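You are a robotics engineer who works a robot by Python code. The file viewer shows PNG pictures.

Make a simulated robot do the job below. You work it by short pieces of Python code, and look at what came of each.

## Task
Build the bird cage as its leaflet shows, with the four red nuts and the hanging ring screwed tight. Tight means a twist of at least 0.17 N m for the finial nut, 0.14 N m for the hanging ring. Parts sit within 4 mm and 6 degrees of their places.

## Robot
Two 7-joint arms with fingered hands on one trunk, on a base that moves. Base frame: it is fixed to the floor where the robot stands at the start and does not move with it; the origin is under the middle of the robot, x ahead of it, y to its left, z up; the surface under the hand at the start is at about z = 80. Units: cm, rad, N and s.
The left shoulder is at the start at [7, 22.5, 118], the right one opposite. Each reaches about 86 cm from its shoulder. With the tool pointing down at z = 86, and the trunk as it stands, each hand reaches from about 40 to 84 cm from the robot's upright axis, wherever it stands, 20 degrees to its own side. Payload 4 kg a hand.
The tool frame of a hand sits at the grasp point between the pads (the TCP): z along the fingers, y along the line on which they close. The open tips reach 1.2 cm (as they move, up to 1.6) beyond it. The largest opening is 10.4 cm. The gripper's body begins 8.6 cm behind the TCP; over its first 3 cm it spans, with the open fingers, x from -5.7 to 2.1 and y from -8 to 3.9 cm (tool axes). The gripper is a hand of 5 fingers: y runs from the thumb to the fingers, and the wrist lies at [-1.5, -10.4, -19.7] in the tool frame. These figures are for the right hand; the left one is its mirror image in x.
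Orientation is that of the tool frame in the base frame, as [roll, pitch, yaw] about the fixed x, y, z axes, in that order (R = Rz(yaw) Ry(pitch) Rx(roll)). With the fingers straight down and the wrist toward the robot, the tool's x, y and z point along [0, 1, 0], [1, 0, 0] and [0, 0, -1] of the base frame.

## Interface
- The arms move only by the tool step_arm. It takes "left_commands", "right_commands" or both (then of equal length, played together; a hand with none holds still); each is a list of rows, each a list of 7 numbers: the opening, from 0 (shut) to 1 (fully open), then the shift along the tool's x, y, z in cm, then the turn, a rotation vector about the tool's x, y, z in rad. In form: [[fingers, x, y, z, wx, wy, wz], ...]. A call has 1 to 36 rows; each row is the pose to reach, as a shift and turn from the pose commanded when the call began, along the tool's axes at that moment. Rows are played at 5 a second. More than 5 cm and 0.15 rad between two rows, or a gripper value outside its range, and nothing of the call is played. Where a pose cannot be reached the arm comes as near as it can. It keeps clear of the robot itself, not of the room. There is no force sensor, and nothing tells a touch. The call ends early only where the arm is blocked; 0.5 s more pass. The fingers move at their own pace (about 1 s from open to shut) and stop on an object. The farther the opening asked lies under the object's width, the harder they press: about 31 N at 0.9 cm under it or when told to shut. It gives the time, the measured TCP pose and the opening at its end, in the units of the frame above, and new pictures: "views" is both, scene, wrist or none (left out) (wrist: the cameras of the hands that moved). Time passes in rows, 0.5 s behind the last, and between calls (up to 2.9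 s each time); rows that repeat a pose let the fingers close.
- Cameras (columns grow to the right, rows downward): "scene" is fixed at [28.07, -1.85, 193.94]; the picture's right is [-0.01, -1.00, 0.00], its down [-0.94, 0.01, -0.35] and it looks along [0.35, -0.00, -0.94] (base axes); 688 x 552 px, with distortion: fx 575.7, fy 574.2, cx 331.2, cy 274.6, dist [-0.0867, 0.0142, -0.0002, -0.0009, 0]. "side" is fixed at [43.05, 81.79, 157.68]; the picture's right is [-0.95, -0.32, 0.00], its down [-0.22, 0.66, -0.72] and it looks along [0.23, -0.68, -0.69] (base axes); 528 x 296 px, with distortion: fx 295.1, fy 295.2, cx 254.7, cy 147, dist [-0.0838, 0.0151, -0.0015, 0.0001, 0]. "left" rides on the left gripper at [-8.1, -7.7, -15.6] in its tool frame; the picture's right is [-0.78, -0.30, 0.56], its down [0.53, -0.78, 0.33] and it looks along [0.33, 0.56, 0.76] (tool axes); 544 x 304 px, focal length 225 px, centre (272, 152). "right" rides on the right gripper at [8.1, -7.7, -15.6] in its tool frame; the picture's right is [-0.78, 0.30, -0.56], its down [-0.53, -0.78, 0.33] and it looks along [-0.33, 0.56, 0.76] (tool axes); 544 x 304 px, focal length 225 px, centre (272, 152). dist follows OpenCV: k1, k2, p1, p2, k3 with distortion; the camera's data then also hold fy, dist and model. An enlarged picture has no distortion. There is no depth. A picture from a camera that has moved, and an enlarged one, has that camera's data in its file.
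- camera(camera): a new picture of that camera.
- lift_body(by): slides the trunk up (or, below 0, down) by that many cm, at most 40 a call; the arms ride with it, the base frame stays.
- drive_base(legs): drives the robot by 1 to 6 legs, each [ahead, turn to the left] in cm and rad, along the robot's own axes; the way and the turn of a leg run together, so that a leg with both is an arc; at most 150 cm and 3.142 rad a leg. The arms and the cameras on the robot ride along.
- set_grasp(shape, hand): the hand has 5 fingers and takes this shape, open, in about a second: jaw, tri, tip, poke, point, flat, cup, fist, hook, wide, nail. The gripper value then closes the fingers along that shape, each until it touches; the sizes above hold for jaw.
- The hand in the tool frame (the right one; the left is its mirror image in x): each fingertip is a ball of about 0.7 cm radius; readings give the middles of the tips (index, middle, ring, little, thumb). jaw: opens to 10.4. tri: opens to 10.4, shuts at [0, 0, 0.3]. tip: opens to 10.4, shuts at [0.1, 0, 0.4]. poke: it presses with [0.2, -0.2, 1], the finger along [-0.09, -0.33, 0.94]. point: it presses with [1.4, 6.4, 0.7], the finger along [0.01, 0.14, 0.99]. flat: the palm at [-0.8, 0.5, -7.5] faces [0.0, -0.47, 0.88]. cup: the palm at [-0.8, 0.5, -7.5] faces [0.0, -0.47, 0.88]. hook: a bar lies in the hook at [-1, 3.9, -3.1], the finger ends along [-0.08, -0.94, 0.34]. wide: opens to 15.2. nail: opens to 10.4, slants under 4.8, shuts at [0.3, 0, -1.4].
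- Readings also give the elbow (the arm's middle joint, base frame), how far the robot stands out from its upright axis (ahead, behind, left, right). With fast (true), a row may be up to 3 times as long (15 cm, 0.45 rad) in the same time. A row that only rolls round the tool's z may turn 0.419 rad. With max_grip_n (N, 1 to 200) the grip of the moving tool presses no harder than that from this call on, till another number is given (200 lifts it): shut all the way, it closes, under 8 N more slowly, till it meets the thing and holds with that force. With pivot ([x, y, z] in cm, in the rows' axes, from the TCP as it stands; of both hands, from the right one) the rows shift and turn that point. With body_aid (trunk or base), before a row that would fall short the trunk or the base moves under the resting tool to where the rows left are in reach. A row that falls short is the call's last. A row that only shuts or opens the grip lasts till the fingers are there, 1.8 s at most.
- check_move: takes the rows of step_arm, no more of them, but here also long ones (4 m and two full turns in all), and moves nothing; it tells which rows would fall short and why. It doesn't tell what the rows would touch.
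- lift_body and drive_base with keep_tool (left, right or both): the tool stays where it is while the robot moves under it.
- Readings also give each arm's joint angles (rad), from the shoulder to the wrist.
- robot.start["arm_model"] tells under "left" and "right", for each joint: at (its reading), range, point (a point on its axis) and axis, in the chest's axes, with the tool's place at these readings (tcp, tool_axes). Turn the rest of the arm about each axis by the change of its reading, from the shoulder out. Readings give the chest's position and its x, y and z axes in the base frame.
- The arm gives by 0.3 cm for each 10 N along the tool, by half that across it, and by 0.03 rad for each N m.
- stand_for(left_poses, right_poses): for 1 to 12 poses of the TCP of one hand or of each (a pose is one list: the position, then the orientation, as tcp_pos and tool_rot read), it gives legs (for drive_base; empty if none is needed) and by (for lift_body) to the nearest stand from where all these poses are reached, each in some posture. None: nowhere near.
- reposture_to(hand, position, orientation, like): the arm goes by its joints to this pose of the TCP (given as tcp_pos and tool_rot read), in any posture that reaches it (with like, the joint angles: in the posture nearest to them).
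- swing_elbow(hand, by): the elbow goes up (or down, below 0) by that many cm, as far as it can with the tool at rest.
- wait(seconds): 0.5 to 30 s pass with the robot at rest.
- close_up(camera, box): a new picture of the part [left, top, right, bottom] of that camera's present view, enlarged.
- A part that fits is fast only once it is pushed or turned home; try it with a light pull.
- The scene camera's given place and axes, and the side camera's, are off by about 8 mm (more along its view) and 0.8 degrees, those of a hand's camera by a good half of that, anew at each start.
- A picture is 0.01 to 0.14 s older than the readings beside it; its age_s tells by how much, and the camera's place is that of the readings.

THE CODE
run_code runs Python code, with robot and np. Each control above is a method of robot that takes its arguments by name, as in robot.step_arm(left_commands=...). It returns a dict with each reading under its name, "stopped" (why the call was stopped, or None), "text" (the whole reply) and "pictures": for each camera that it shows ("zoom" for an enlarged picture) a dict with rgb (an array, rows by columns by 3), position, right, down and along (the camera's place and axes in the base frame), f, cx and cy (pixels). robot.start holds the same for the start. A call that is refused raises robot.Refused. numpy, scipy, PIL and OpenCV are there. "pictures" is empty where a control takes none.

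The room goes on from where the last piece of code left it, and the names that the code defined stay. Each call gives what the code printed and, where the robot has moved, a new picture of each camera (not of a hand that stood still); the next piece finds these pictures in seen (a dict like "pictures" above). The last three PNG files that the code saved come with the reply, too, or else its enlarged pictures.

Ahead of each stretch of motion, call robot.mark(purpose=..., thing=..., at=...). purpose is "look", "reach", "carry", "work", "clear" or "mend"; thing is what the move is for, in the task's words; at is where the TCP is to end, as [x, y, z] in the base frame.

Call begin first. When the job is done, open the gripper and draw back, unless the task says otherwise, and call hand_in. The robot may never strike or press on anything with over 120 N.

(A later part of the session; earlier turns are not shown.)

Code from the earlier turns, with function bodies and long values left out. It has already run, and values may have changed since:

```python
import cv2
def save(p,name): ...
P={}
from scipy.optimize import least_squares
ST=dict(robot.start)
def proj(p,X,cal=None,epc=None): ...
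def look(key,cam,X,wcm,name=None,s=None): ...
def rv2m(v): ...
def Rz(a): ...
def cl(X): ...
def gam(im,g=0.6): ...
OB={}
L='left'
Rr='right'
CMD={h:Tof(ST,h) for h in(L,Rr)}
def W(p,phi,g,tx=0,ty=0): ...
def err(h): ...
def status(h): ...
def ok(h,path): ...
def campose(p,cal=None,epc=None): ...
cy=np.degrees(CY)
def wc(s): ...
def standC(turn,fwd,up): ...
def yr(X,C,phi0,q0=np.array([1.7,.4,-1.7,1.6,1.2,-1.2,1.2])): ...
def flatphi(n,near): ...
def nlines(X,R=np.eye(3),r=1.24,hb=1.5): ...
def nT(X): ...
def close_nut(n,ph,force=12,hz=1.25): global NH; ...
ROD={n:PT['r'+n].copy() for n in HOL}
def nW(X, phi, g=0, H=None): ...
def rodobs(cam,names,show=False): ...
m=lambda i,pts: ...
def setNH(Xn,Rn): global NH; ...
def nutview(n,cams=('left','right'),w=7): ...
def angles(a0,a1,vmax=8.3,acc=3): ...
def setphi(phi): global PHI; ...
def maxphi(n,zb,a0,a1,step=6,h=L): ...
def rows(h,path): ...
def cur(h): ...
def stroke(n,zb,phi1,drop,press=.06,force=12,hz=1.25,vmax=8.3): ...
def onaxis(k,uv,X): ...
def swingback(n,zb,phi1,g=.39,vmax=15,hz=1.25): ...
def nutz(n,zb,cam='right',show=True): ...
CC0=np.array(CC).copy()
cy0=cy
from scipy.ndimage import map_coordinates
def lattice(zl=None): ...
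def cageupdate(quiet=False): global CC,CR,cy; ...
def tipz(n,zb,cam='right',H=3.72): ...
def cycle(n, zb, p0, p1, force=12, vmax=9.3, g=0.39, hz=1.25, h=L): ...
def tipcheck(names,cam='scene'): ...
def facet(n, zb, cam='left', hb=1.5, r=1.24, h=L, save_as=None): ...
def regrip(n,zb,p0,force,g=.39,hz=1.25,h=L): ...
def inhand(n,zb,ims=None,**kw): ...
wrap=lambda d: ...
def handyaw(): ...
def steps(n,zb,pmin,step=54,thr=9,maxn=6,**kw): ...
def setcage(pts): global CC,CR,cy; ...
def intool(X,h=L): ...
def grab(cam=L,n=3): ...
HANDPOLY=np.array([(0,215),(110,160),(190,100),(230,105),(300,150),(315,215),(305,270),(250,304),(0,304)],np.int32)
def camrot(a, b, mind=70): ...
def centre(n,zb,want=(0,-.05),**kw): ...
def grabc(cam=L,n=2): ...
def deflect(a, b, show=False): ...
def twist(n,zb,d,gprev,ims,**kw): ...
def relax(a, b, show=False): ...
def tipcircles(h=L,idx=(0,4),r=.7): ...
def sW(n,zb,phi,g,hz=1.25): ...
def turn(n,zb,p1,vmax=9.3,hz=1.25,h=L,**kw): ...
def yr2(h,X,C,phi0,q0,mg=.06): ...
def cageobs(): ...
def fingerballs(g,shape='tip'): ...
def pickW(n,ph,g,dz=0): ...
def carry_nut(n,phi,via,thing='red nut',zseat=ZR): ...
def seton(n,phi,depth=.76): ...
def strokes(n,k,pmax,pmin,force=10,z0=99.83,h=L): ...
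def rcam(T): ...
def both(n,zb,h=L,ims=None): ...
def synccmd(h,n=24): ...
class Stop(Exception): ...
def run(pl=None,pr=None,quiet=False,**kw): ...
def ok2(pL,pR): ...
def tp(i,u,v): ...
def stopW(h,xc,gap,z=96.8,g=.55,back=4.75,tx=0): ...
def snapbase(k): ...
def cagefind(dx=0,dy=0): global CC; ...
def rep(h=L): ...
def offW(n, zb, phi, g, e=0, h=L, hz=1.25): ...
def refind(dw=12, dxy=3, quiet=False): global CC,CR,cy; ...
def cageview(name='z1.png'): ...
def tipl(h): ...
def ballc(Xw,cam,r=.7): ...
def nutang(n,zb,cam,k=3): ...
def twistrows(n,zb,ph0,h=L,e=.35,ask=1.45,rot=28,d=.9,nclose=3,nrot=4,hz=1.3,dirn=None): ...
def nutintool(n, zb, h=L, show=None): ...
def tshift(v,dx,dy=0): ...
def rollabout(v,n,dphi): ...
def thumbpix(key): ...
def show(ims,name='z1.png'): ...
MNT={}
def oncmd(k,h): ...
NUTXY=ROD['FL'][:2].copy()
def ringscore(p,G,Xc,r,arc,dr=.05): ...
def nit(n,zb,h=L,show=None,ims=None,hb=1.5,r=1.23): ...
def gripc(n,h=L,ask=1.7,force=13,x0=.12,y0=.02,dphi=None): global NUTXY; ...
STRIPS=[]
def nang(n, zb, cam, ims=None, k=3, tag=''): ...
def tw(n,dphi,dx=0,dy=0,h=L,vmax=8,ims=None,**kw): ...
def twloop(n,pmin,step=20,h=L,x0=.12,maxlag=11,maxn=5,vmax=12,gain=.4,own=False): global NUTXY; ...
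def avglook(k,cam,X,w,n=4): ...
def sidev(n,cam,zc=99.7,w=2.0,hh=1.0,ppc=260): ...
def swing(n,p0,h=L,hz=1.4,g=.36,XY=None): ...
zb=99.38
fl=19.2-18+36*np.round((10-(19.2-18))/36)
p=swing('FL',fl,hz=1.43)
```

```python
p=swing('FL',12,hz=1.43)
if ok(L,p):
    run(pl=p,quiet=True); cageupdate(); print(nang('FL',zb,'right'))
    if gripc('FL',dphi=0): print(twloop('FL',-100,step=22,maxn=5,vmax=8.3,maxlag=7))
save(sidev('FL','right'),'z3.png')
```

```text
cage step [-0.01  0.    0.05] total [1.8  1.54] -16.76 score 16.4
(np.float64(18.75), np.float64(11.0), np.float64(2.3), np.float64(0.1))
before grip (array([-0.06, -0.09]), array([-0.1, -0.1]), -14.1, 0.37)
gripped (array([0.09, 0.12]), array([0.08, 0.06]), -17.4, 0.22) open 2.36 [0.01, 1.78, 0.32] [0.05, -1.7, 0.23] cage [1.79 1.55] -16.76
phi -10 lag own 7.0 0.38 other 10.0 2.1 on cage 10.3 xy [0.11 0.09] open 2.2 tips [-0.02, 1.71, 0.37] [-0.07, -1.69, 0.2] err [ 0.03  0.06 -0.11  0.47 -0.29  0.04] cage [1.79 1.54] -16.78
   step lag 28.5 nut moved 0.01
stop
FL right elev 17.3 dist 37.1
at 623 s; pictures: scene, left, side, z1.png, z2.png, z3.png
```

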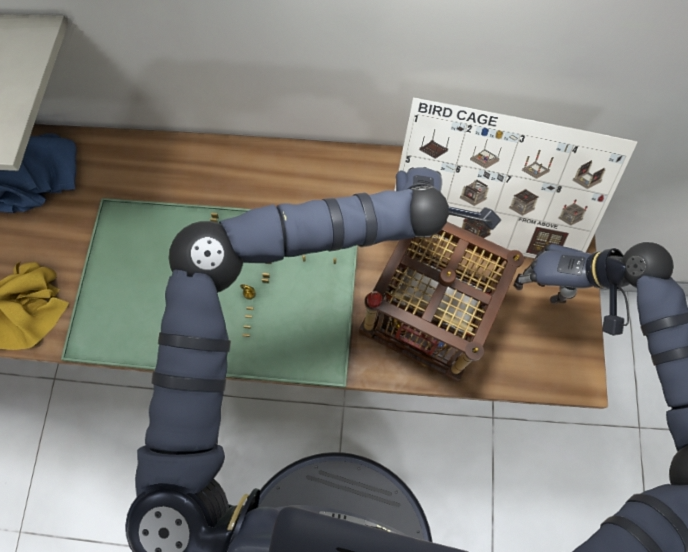

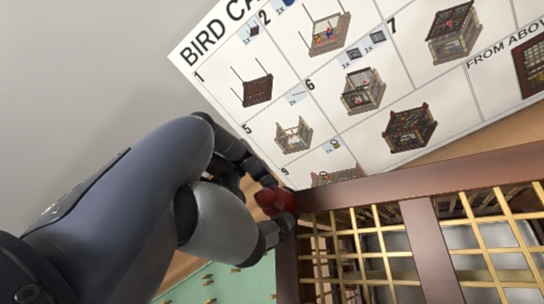

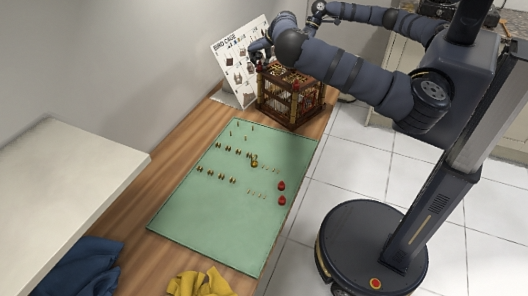

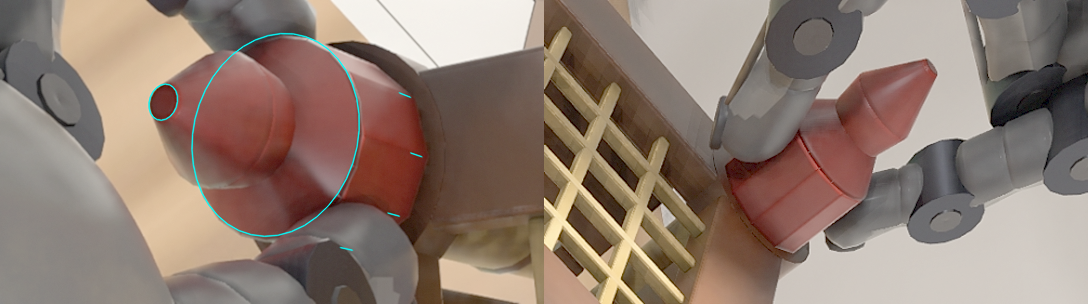

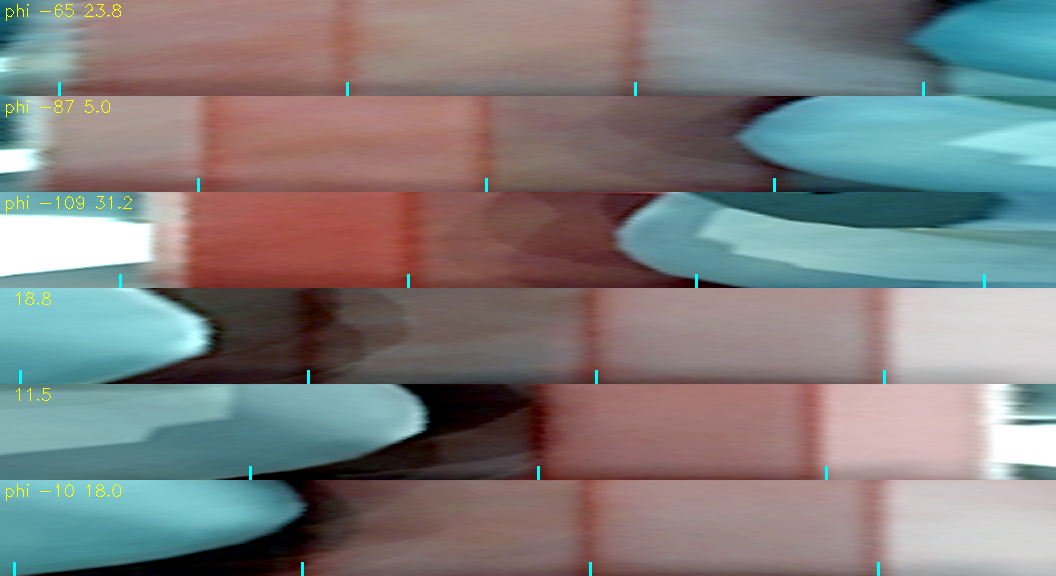

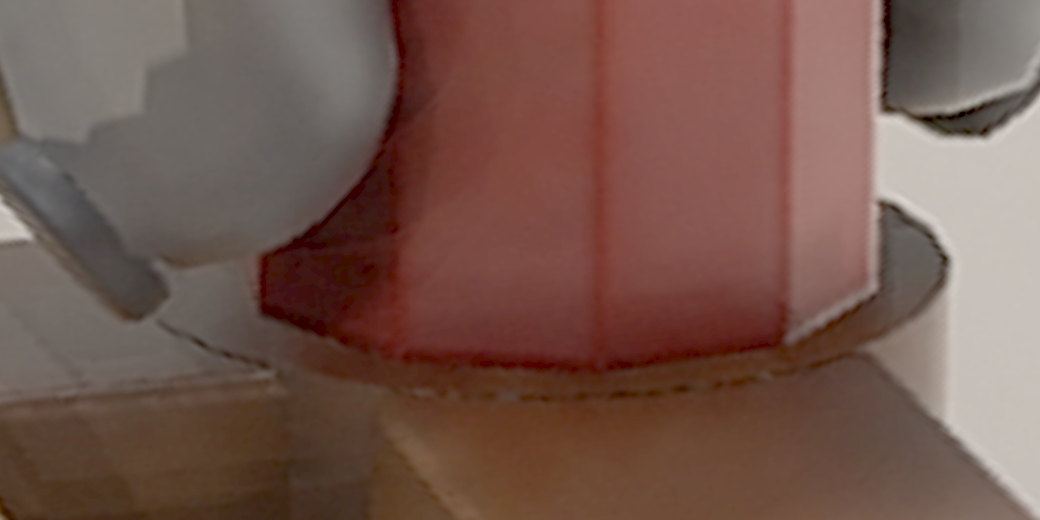

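```python
def relax(a,b,show=False):
    R,t=a['Rc'],a['tc']; H_,W_=a['g'].shape; uu,vv=np.meshgrid(np.arange(W_)+.5,np.arange(H_)+.5); dw=np.stack([(uu-a['cx'])/a['f'],(vv-a['cy'])/a['f'],np.ones_like(uu)],-1)@R.T
    dz=np.minimum(dw[...,2],-1e-3); S=-t[2]/dz; S=np.minimum(S,220/np.linalg.norm(dw,axis=-1))
    sT=(80.5-t[2])/dz; hT=t+dw*sT[...,None]; lc=(hT[...,:2]-[45,0])@Rz(np.radians(-5.5))[:2,:2]; onT=(lc[...,0]>1)&(lc[...,0]<55)&(hT[...,1]>-58); S=np.where(onT,sT,S); wall=(lc[...,0]>=53)&(hT[...,1]>-58)
    _,c0,hs,Rl=OB['leaf']; c0=c0+[.4,0,0]; den=dw@Rl[:,2]; sL=((c0-t)@Rl[:,2])/np.where(np.abs(den)<1e-3,1e-3,den); hL=(t+dw*sL[...,None]-c0)@Rl; onL=(sL>0)&(np.abs(hL[...,0])<hs[0]+.5)&(np.abs(hL[...,1])<hs[1]+.5); S=np.where(onL,sL,S)
    o=cl(t); dl=dw@CR; lo=(np.array([-10.8,-10.8,81])-o)/dl; hi=(np.array([10.8,10.8,99.2])-o)/dl; tn=np.minimum(lo,hi).max(-1); tf=np.maximum(lo,hi).min(-1); inC=(tn<tf)&(tn>0)
    sR=(99.15-t[2])/dz; hR=(t+dw*sR[...,None]-CC)@CR; onR=(np.abs(hR[...,0])<10.7)&(np.abs(hR[...,1])<10.7)
    rgb=a['rgb'].astype('f4'); yel=cv2.dilate((((rgb[...,0]+rgb[...,1])/2-rgb[...,2]>25)&(rgb[...,1]>.75*rgb[...,0])).astype(np.uint8),np.ones((3,3),np.uint8))>0
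    bar=(np.abs(hR[...,:2]).max(-1)>8.2)|(np.abs(hR[...,:2]).min(-1)<1.3)
    S=np.where(onR,sR,S); F=t+dw*S[...,None]; ok_=((onR&(yel|bar))|~cv2.dilate((inC|onR).astype(np.uint8),np.ones((11,11),np.uint8)).astype(bool))&(onR|onL|~wall)
    ok_&=~((~onR)&(~onT)&(~onL)&(np.hypot(F[...,0]-10.8,F[...,1]+1.6)<42))
    mk=np.ones((H_,W_),np.uint8); cv2.fillPoly(mk,[HANDPOLY if a['cam']==L else np.c_[W_-HANDPOLY[:,0],HANDPOLY[:,1]].astype(np.int32)],0); mk[:6]=mk[-6:]=0; mk[:,:6]=mk[:,-6:]=0; ok_&=mk>0
    hp=lambda g:cv2.GaussianBlur(np.log(g+15),(0,0),1.1)-cv2.GaussianBlur(np.log(g+15),(0,0),4)
    A,B=hp(a['g']),hp(b['g']); gm=np.hypot(*np.gradient(A)); sel=ok_&(gm>np.percentile(gm[ok_],65)); Fs=F[sel]; y=A[sel]; p0=a['cmd'][:3,3]; Bs=spline_filter(B,3)
    def res(x):
        Rx=rv2m(x[:3]); q=(Fs-(p0+Rx@(b['tc']-p0)+x[3:]))@(Rx@b['Rc']); return (map_coordinates(Bs,[q[:,1]/q[:,2]*a['f']+a['cy']-.5,q[:,0]/q[:,2]*a['f']+a['cx']-.5],order=3,prefilter=False,mode='nearest')-y)/.01
    x=np.zeros(6)
    for fs in(10,1): s=least_squares(res,x,loss='cauchy',f_scale=fs,x_scale=[.002]*3+[.05]*3,jac='3-point'); x=s.x
    if show: im=a['rgb'].copy(); im[sel]=(0,255,255); save(im,'z3.png')
    return np.degrees(x[:3]).round(3),x[3:].round(3),round(float(np.median(np.abs(s.fun))),2)
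from scipy.ndimage import spline_filter
def grabc(cam=L,n=3):
    p=grab(cam,n); p['cam']=cam; Tc=CMD[cam]@MNT[cam]; q=dict(p); q['position']=Tc[:3,3]; q['R0']=Tc[:3,:3]; p['Rc'],p['tc']=campose(q,epc={}); p['cmd']=CMD[cam].copy(); return p
G1=grabc(L); G1b=grabc(L); print('null test',relax(G1,G1b)); Ia=thumbpix('t1'); a1=nang('FL',zb,'right'); o=cur(L).copy(); o[6]=.32
run(pl=[o],quiet=True); G2=grabc(L); print('give',relax(G2,G1,True),a1,nang('FL',zb,'right'),nit('FL',zb)); cageupdate()
```

```text
null test (array([ 0.,  0., -0.]), array([ 0., -0.,  0.]), 0.09)
give (array([ 0.066, -0.031, -0.091]), array([ 0.005, -0.024, -0.001]), 0.71) (np.float64(17.75), np.float64(10.0), np.float64(2.0), np.float64(0.14)) (np.float64(18.75), np.float64(11.0), np.float64(2.4), np.float64(0.12)) (array([0.09, 0.06]), array([0.08, 0.03]), 7.3, 0.28)
cage step [ 0. -0. -0.] total [1.79 1.54] -16.78 score 17.4
at 625 s; pictures: scene, left, side, z3.png
```

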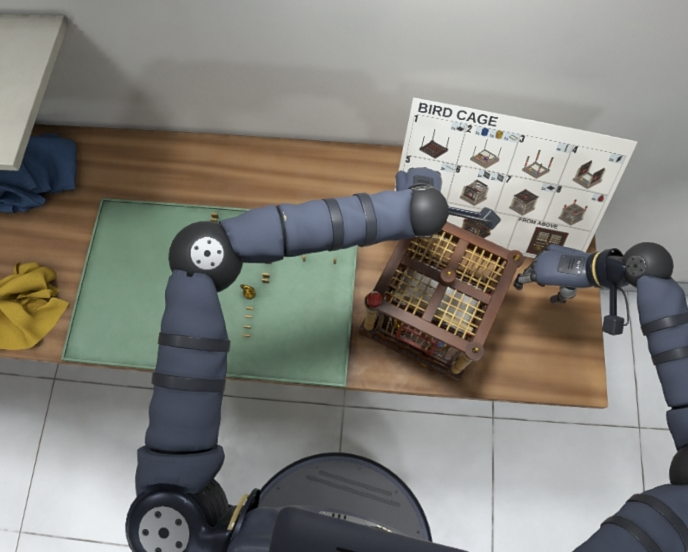

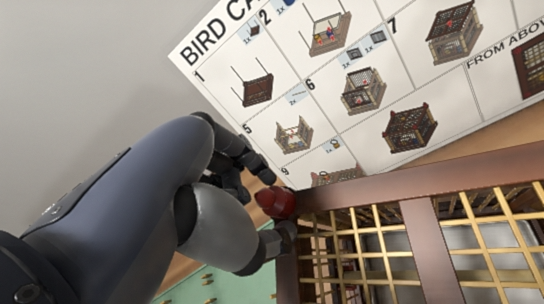

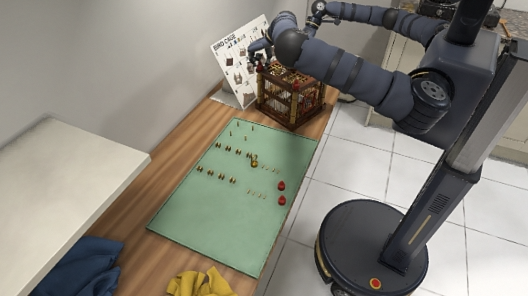

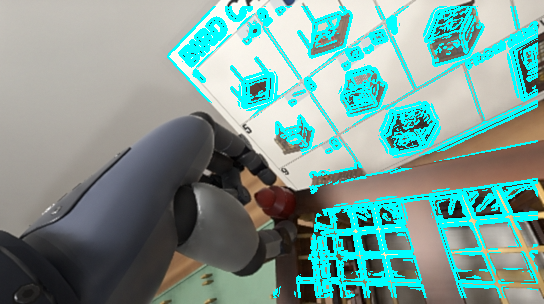

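```python
import inspect
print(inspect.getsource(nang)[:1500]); 
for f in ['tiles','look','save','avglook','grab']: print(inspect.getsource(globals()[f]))
a=robot.camera(camera='scene')['pictures']['scene']['rgb']; b=robot.camera(camera='left')['pictures']['left']['rgb']; c=robot.camera(camera='right')['pictures']['right']['rgb']
save(a,'z1.png'); save(np.vstack([b,c]),'z2.png')
status(L); status(Rr); print(cur(L),cur(Rr),NUTXY,ROD,cy,CC,zb)
```

```text
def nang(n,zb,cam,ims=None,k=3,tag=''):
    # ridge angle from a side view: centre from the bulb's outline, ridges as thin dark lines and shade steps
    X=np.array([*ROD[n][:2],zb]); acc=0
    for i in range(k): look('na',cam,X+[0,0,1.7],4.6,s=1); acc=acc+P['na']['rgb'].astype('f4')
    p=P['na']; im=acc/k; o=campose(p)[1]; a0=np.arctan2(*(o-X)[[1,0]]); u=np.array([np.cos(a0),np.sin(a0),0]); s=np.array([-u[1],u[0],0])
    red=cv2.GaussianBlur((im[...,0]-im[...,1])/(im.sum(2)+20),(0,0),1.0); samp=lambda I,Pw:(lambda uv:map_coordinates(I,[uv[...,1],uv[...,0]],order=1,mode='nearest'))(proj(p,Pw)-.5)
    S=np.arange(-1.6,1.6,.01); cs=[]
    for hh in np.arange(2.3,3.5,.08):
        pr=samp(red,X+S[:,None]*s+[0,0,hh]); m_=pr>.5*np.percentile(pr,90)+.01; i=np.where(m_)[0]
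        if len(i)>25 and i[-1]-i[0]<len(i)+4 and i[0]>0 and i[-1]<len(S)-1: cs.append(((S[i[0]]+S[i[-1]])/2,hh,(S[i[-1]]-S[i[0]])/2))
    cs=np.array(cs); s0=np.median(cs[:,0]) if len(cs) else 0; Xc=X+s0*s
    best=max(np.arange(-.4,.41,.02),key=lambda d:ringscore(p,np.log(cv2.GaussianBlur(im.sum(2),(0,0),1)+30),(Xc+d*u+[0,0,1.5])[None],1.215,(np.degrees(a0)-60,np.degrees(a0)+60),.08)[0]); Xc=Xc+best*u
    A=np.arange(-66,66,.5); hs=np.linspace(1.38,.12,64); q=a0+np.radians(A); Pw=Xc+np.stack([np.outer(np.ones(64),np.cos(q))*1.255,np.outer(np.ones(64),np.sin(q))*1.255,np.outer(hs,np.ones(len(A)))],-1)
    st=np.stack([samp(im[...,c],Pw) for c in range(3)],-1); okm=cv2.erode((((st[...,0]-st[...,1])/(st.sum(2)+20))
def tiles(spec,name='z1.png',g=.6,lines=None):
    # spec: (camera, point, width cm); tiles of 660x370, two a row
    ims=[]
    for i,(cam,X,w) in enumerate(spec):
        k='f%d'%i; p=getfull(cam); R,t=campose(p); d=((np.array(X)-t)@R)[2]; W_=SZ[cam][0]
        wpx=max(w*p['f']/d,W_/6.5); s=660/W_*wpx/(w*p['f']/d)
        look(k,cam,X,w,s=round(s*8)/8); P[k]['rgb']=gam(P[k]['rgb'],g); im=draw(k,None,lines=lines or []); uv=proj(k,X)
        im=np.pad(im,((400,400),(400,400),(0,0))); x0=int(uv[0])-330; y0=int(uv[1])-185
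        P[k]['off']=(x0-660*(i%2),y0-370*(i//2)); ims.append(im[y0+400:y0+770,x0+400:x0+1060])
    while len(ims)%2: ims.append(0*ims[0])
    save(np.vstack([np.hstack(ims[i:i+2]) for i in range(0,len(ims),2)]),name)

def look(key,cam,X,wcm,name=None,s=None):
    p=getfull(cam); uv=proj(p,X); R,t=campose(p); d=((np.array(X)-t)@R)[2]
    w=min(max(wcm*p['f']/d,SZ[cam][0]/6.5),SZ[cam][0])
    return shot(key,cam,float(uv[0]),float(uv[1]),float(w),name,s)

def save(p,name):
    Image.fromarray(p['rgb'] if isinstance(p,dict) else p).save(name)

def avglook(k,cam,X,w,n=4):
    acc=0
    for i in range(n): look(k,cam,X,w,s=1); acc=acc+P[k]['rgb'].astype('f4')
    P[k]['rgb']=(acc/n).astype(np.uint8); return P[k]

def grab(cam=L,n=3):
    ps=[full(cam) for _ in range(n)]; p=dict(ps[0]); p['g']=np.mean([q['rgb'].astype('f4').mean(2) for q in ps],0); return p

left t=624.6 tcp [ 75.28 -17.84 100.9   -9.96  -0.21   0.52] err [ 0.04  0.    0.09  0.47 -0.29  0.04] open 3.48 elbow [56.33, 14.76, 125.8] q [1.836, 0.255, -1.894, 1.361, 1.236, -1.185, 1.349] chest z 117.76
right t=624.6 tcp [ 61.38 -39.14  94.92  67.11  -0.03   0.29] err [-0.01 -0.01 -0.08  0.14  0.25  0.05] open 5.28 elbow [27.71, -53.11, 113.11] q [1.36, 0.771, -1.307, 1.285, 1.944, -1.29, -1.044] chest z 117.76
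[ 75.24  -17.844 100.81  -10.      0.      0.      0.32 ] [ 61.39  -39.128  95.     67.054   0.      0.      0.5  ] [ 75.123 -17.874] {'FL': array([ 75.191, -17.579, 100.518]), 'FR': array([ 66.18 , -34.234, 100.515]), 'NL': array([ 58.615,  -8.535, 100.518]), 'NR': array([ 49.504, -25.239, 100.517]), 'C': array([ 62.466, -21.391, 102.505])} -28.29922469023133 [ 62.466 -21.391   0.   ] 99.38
at 625 s; pictures: z1.png, z2.png
```

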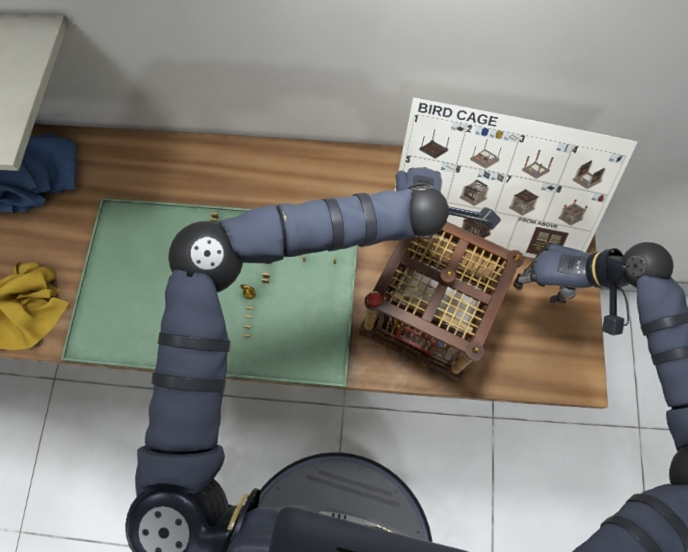

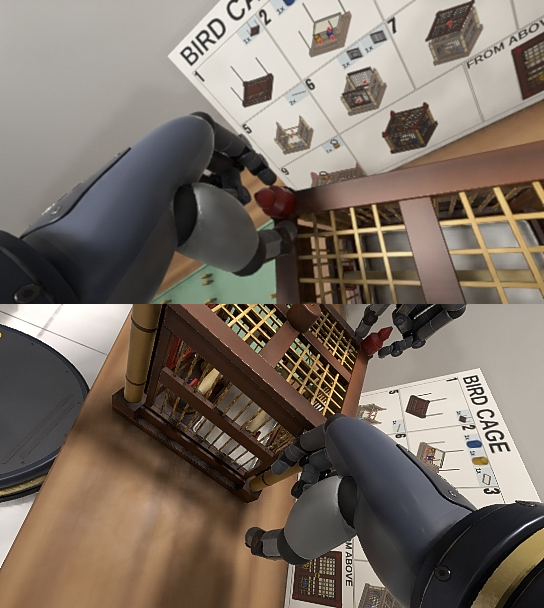

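```python
robot.mark(purpose='work',thing='red finial nut (far left)',at=[float(x) for x in cur(L)[:3].round(1)])
STRIPS.clear()
print(nang('FL',zb,Rr,k=4))
gfree=grabc(L)
print(gripc('FL',force=19,dphi=0))
print(nang('FL',zb,Rr,k=4))
ims=[]; nit('FL',zb,L,ims=ims); look('q',Rr,[*ROD['FL'][:2],100.6],7,s=1); ims+=[gam(P['q']['rgb'],.5)]; show(ims)
```

```text
(np.float64(18.75), np.float64(11.0), np.float64(2.4), np.float64(0.12))
before grip (array([0.09, 0.06]), array([0.08, 0.03]), 7.3, 0.28)
gripped (array([ 0.16, -0.1 ]), array([ 0.14, -0.09]), 12.2, 0.33) open 1.93 [-0.03, 1.53, 0.37] [0.02, -1.71, 0.32] cage [1.79 1.54] -16.77
True
(np.float64(18.0), np.float64(10.3), np.float64(1.9), np.float64(0.13))
at 627 s; pictures: scene, left, side, z1.png
```

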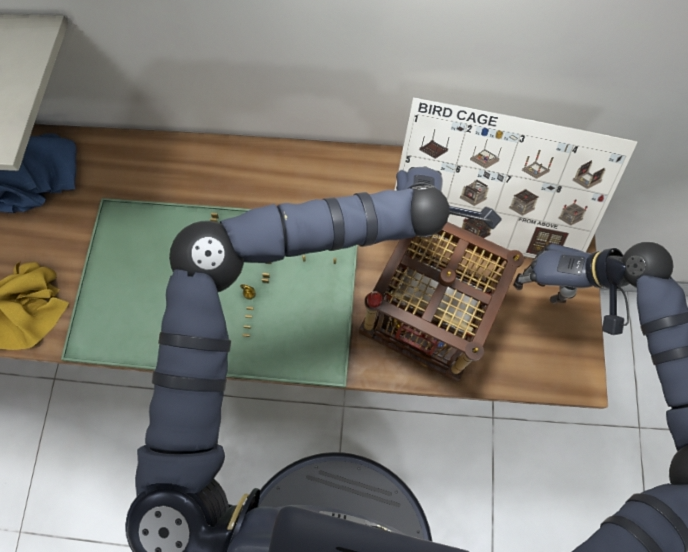

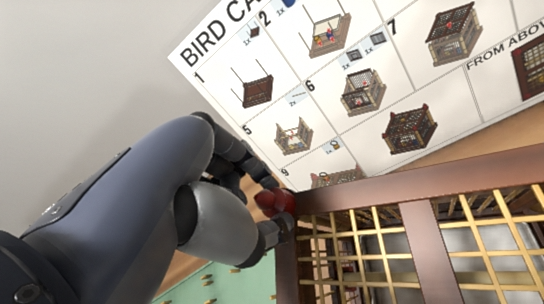

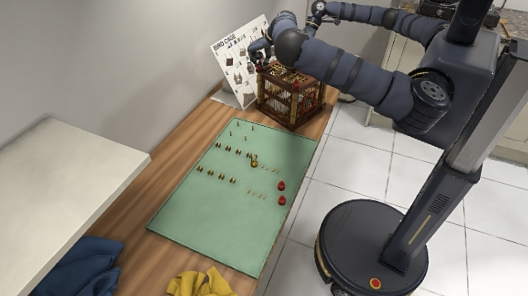

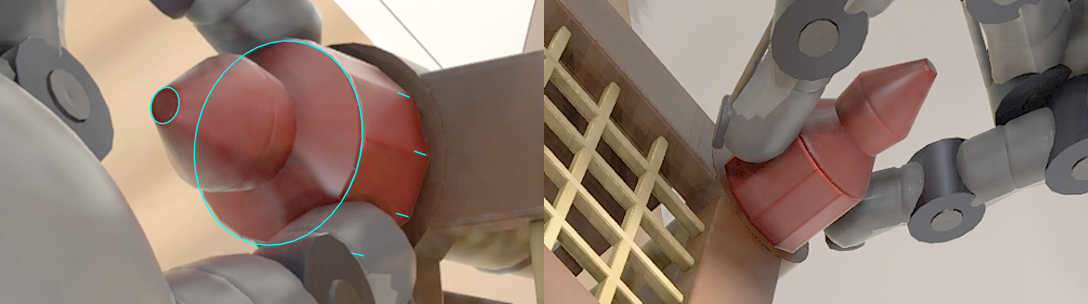

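```python
ims=[]; g0=grabc(L); print('grip load',relax(gfree,g0))
tw('FL',-20,dx=0.03,vmax=12,ims=ims); g1=grabc(L); show(ims); save(np.vstack(STRIPS[-4:]),'z2.png')
```

```text
grip load (array([-0.019, -0.028,  0.006]), array([ 0.046, -0.077,  0.047]), 0.95)
phi -30 lag own 15.8 0.34 other -15.0 2.0 on cage 1.3 xy [ 0.1  -0.01] open 1.97 tips [-0.03, 1.53, 0.37] [-0.3, -1.7, 0.21] err [ 0.05  0.08 -0.04  0.44 -0.15 -0.01] cage [1.79 1.54] -16.82
at 628 s; pictures: scene, left, side, z1.png, z2.png
```

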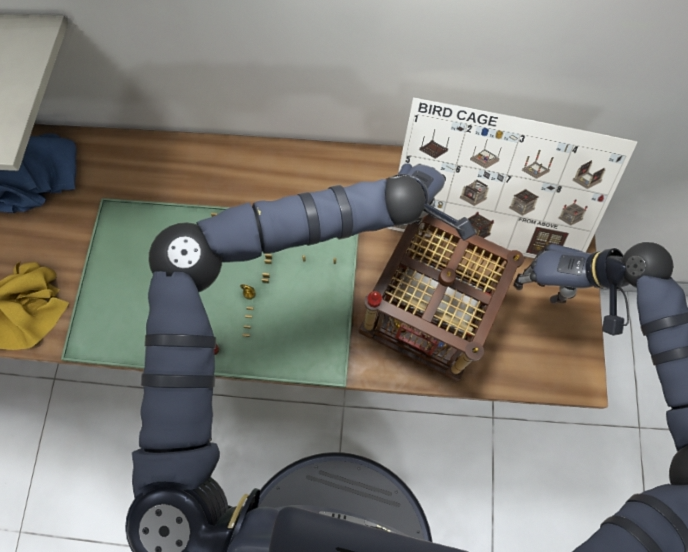

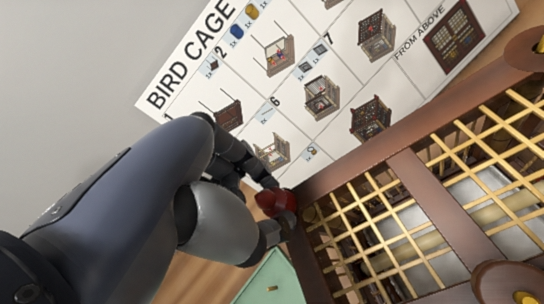

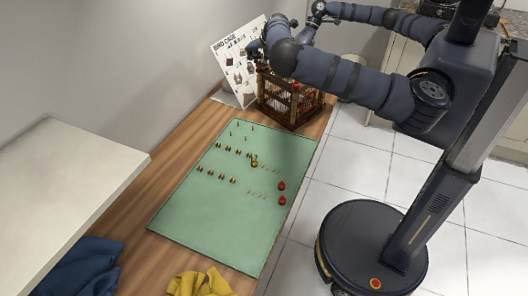

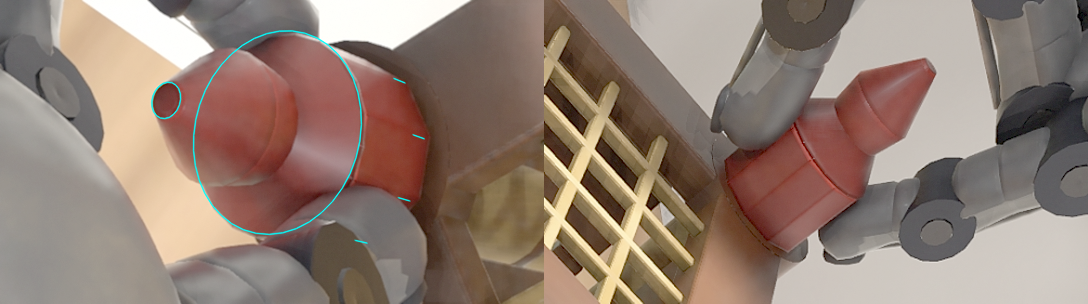

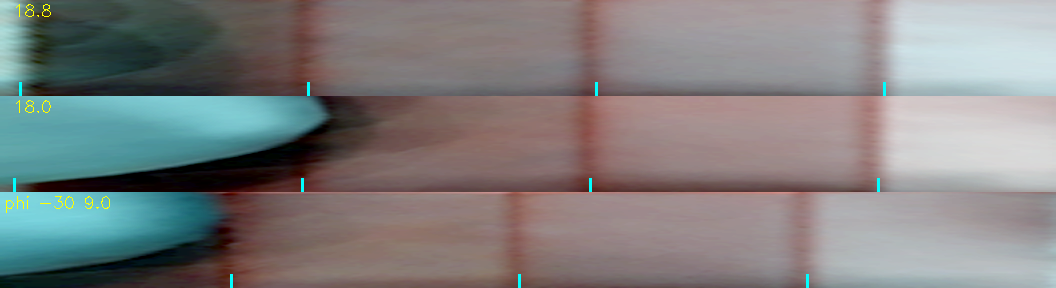

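```python
NUTXY=(CMD[L]@[-.05,-.11,0,1])[:2]
ims=[]; tw('FL',-20,dx=0.0,vmax=12,ims=ims); g1=grabc(L); show(ims); save(np.vstack(STRIPS[-4:]),'z2.png')
```

```text
phi -50 lag own -15.3 0.32 other -10.2 2.1 on cage 22.1 xy [ 0.1 -0.1] open 2.07 tips [0.01, 1.45, 0.41] [-0.3, -1.7, 0.21] err [ 0.07  0.08  0.08  0.28 -0.29  0.11] cage [1.79 1.54] -16.84
at 629 s; pictures: scene, left, side, z1.png, z2.png
```

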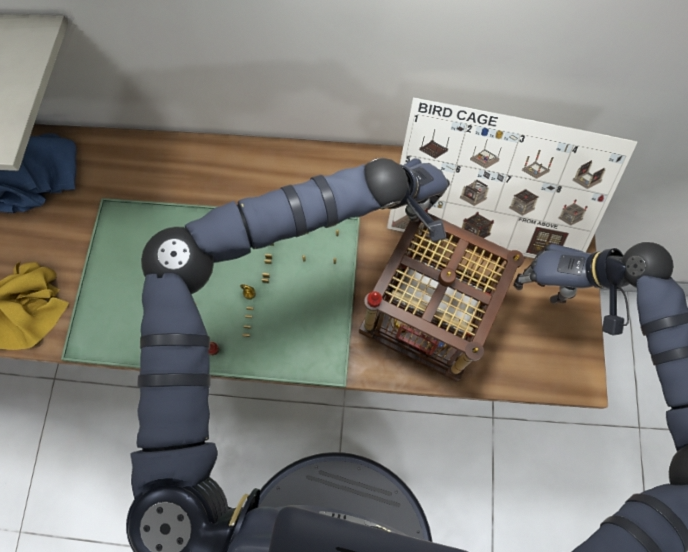

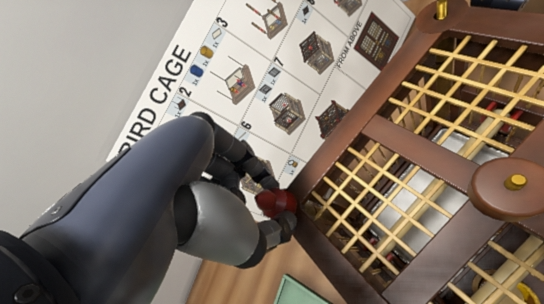

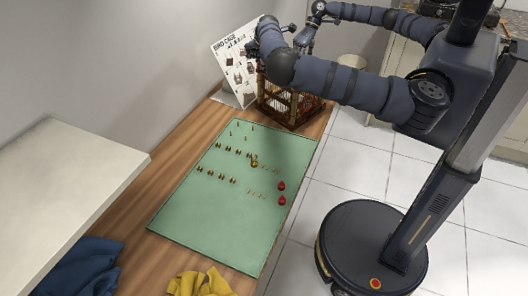

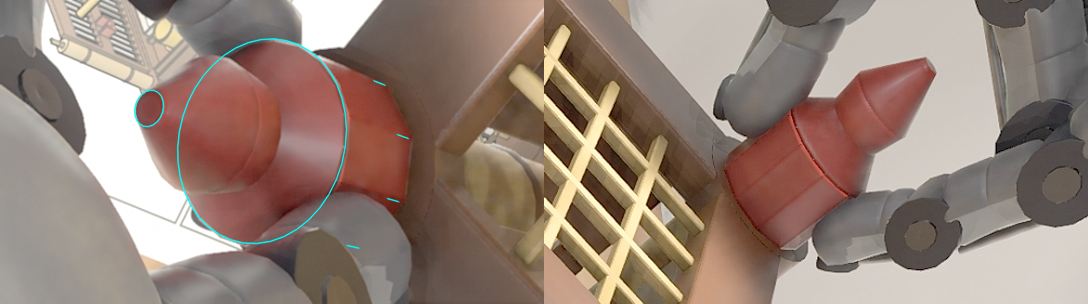

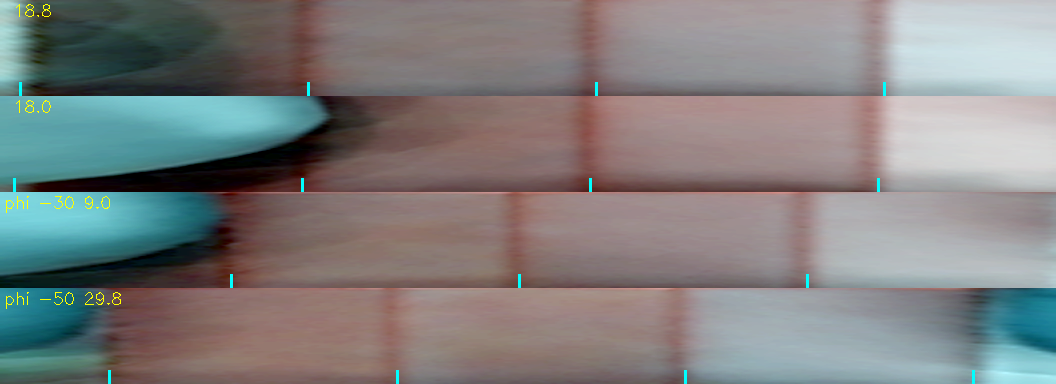

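```python
NUTXY=(CMD[L]@[-.05,-.11,0,1])[:2]
ims=[]; tw('FL',-22,dx=0.0,vmax=12,ims=ims); g1=grabc(L); show(ims); save(np.vstack(STRIPS[-4:]),'z2.png')
```

```text
phi -72 lag own -8.0 0.38 other 0.2 1.8 on cage 10.6 xy [ 0.56 -0.1 ] open 2.05 tips [-0.12, 1.39, 0.3] [-0.16, -1.71, 0.1] err [-0.38 -0.02 -0.02  0.41 -0.05 -0.12] cage [1.79 1.54] -16.85
at 630 s; pictures: scene, left, side, z1.png, z2.png
```

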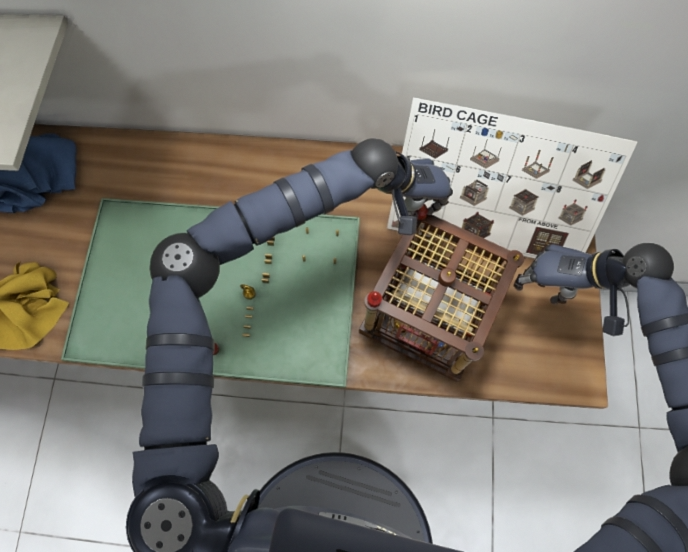

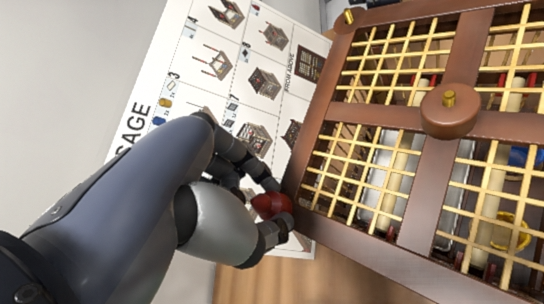

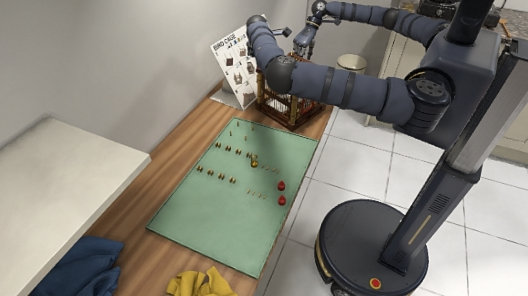

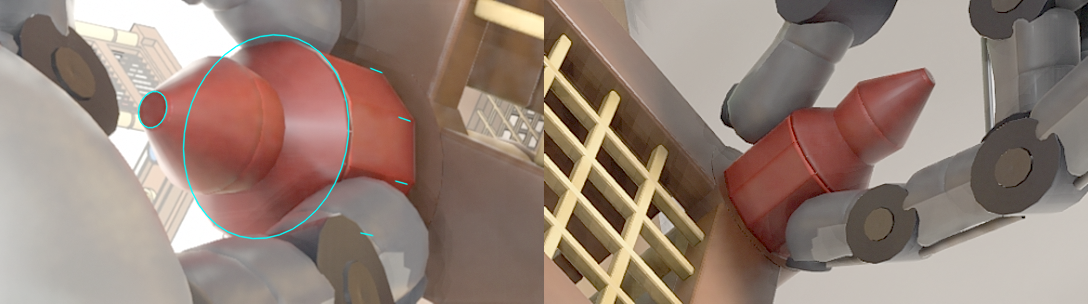

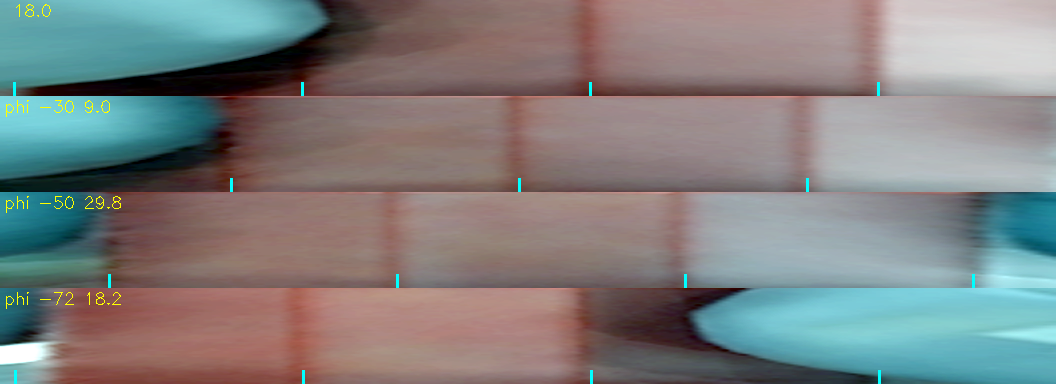

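```python
v=tshift(cur(L),.14,0); run([v],quiet=True); NUTXY=(CMD[L]@[-.05,-.11,0,1])[:2]
print(nit('FL',zb,L),err(L).round(2),ST['left_opening'],ST['left_fingertips']); print(nang('FL',zb,Rr,k=3))
```

```text
(array([ 0.54, -0.1 ]), array([ 0.52, -0.2 ]), -8.0, 0.39) [-0.48 -0.06 -0.01  0.36  0.12 -0.12] 2.05 [[-0.12, 1.39, 0.3], [0.8, -0.28, -5.93], [2.54, -0.39, -6.57], [3.65, -0.49, -7.05], [-0.05, -1.7, 0.23]]
(np.float64(17.75), np.float64(10.1), np.float64(1.8), np.float64(0.22))
at 631 s; pictures: scene, side, 3971_zoom.png, 3972_zoom.png, 3973_zoom.png
```

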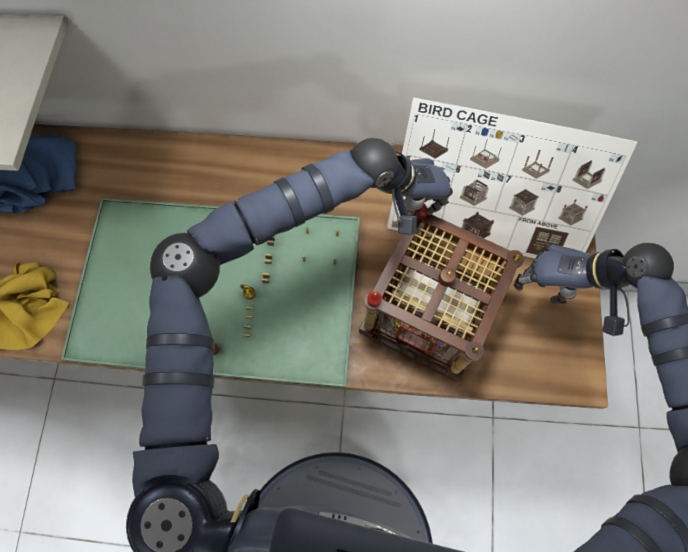

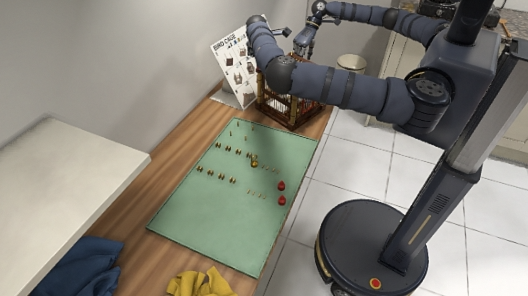

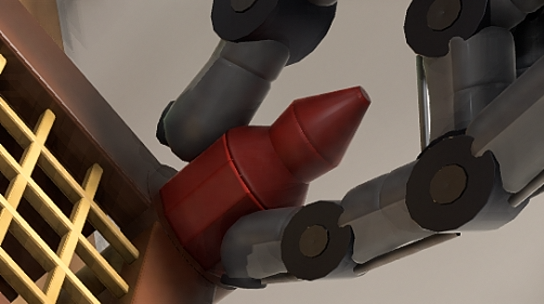

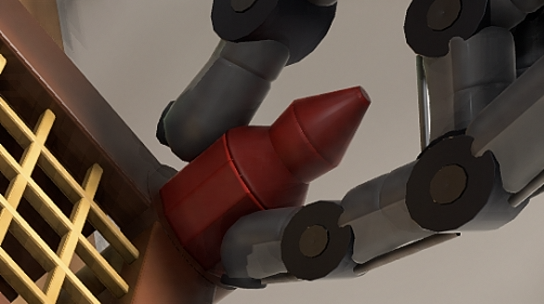

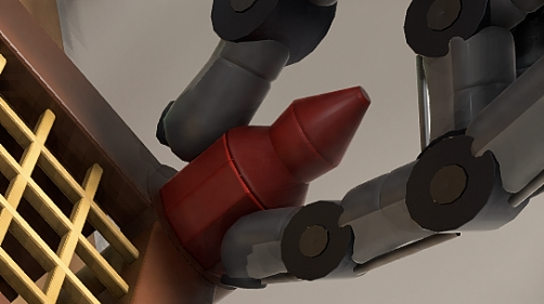

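```python
g1=grabc(L); v=cur(L); v[6]=.33; run([v],quiet=True); g2=grabc(L); print(relax(g2,g1)); cageupdate(True)
print(nit('FL',zb,L),err(L).round(2),ST['left_opening'],'cage',(CC-CC0)[:2].round(2),round(cy-cy0,2)); print(nang('FL',zb,Rr,k=3))
ims=[]; nit('FL',zb,L,ims=ims); look('q',Rr,[*ROD['FL'][:2],100.6],7,s=1); ims+=[gam(P['q']['rgb'],.5)]; show(ims)
```

```text
(array([ 0.01 ,  0.148, -0.221]), array([-0.432, -0.202, -0.002]), 2.44)
(array([ 0.07, -0.1 ]), array([ 0.06, -0.13]), -4.0, 0.27) [ 0.08  0.16  0.    0.23 -0.05  0.05] 3.64 cage [1.84 1.56] -16.93
(np.float64(16.75), np.float64(9.2), np.float64(2.8), np.float64(0.15))
at 632 s; pictures: scene, left, side, z1.png
```

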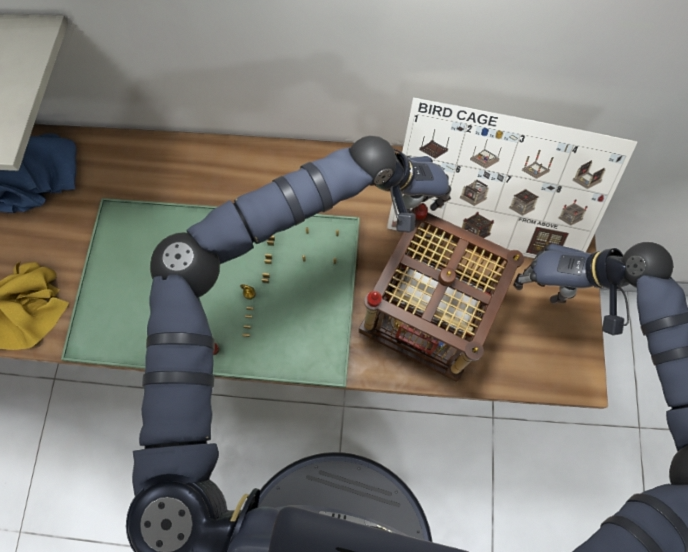

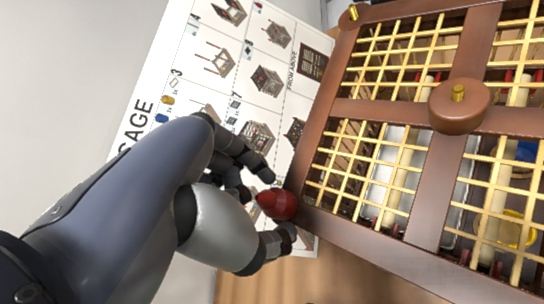

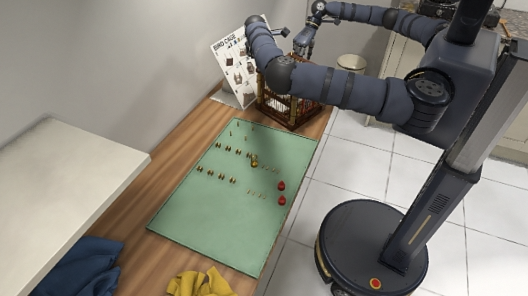

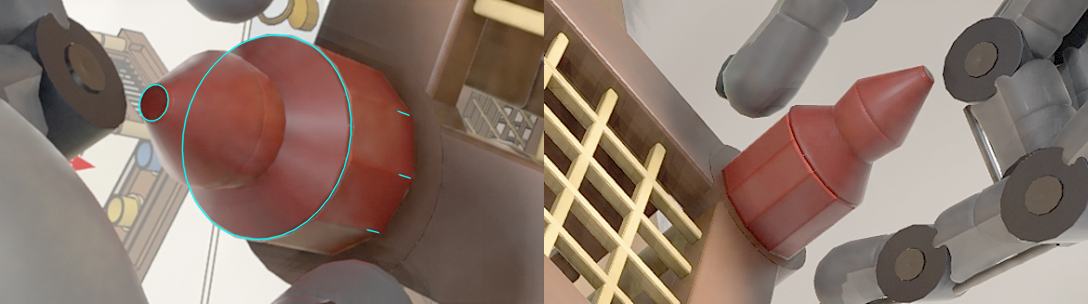

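```python
def gauge(h=L,n='FL',g=.33):
    g1=grabc(h); v=cur(h); v[6]=g; run(**{'pl' if h==L else 'pr':[v]},quiet=True); g2=grabc(h); r=relax(g2,g1); cageupdate(True)
    print('gauge: rot',r[0],'shift',r[1],'res',r[2],'=> twist %.3f Nm, side %.0f N'%(np.radians(r[0][2])/.03,np.hypot(*r[1][:2])/.015)); return r
print(gripc('FL',force=19,dphi=0))
ims=[]; tw('FL',-28,vmax=14,ims=ims)
gauge(); print(nit('FL',zb,L)); print(nang('FL',zb,Rr,k=3))
nit('FL',zb,L,ims=ims); look('q',Rr,[*ROD['FL'][:2],100.6],7,s=1); ims+=[gam(P['q']['rgb'],.5)]; show(ims); save(np.vstack(STRIPS[-4:]),'z2.png')
```

```text
before grip (array([ 0.06, -0.1 ]), array([ 0.06, -0.13]), -4.1, 0.27)
gripped (array([0.15, 0.03]), array([ 0.15, -0.06]), 3.0, 0.12) open 2.24 [-0.11, 1.58, 0.43] [-0.09, -1.7, 0.19] cage [1.84 1.56] -16.92
True
phi -100 lag own -11.4 0.34 other -6.2 1.9 on cage 12.2 xy [ 0.24 -0.  ] open 1.96 tips [0.0, 1.58, 0.41] [-0.48, -1.71, 0.34] err [ 0.02  0.09  0.05 -0.23 -0.13  0.2 ] cage [1.84 1.56] -16.93
gauge: rot [-0.208 -0.013  0.4  ] shift [-0.022  0.065  0.013] res 1.56 => twist 0.233 Nm, side 5 N
(array([ 0.2 , -0.12]), array([ 0.19, -0.14]), -12.7, 0.28)
(np.float64(15.5), np.float64(7.9), np.float64(2.2), np.float64(0.16))
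at 636 s; pictures: scene, left, side, z1.png, z2.png
```

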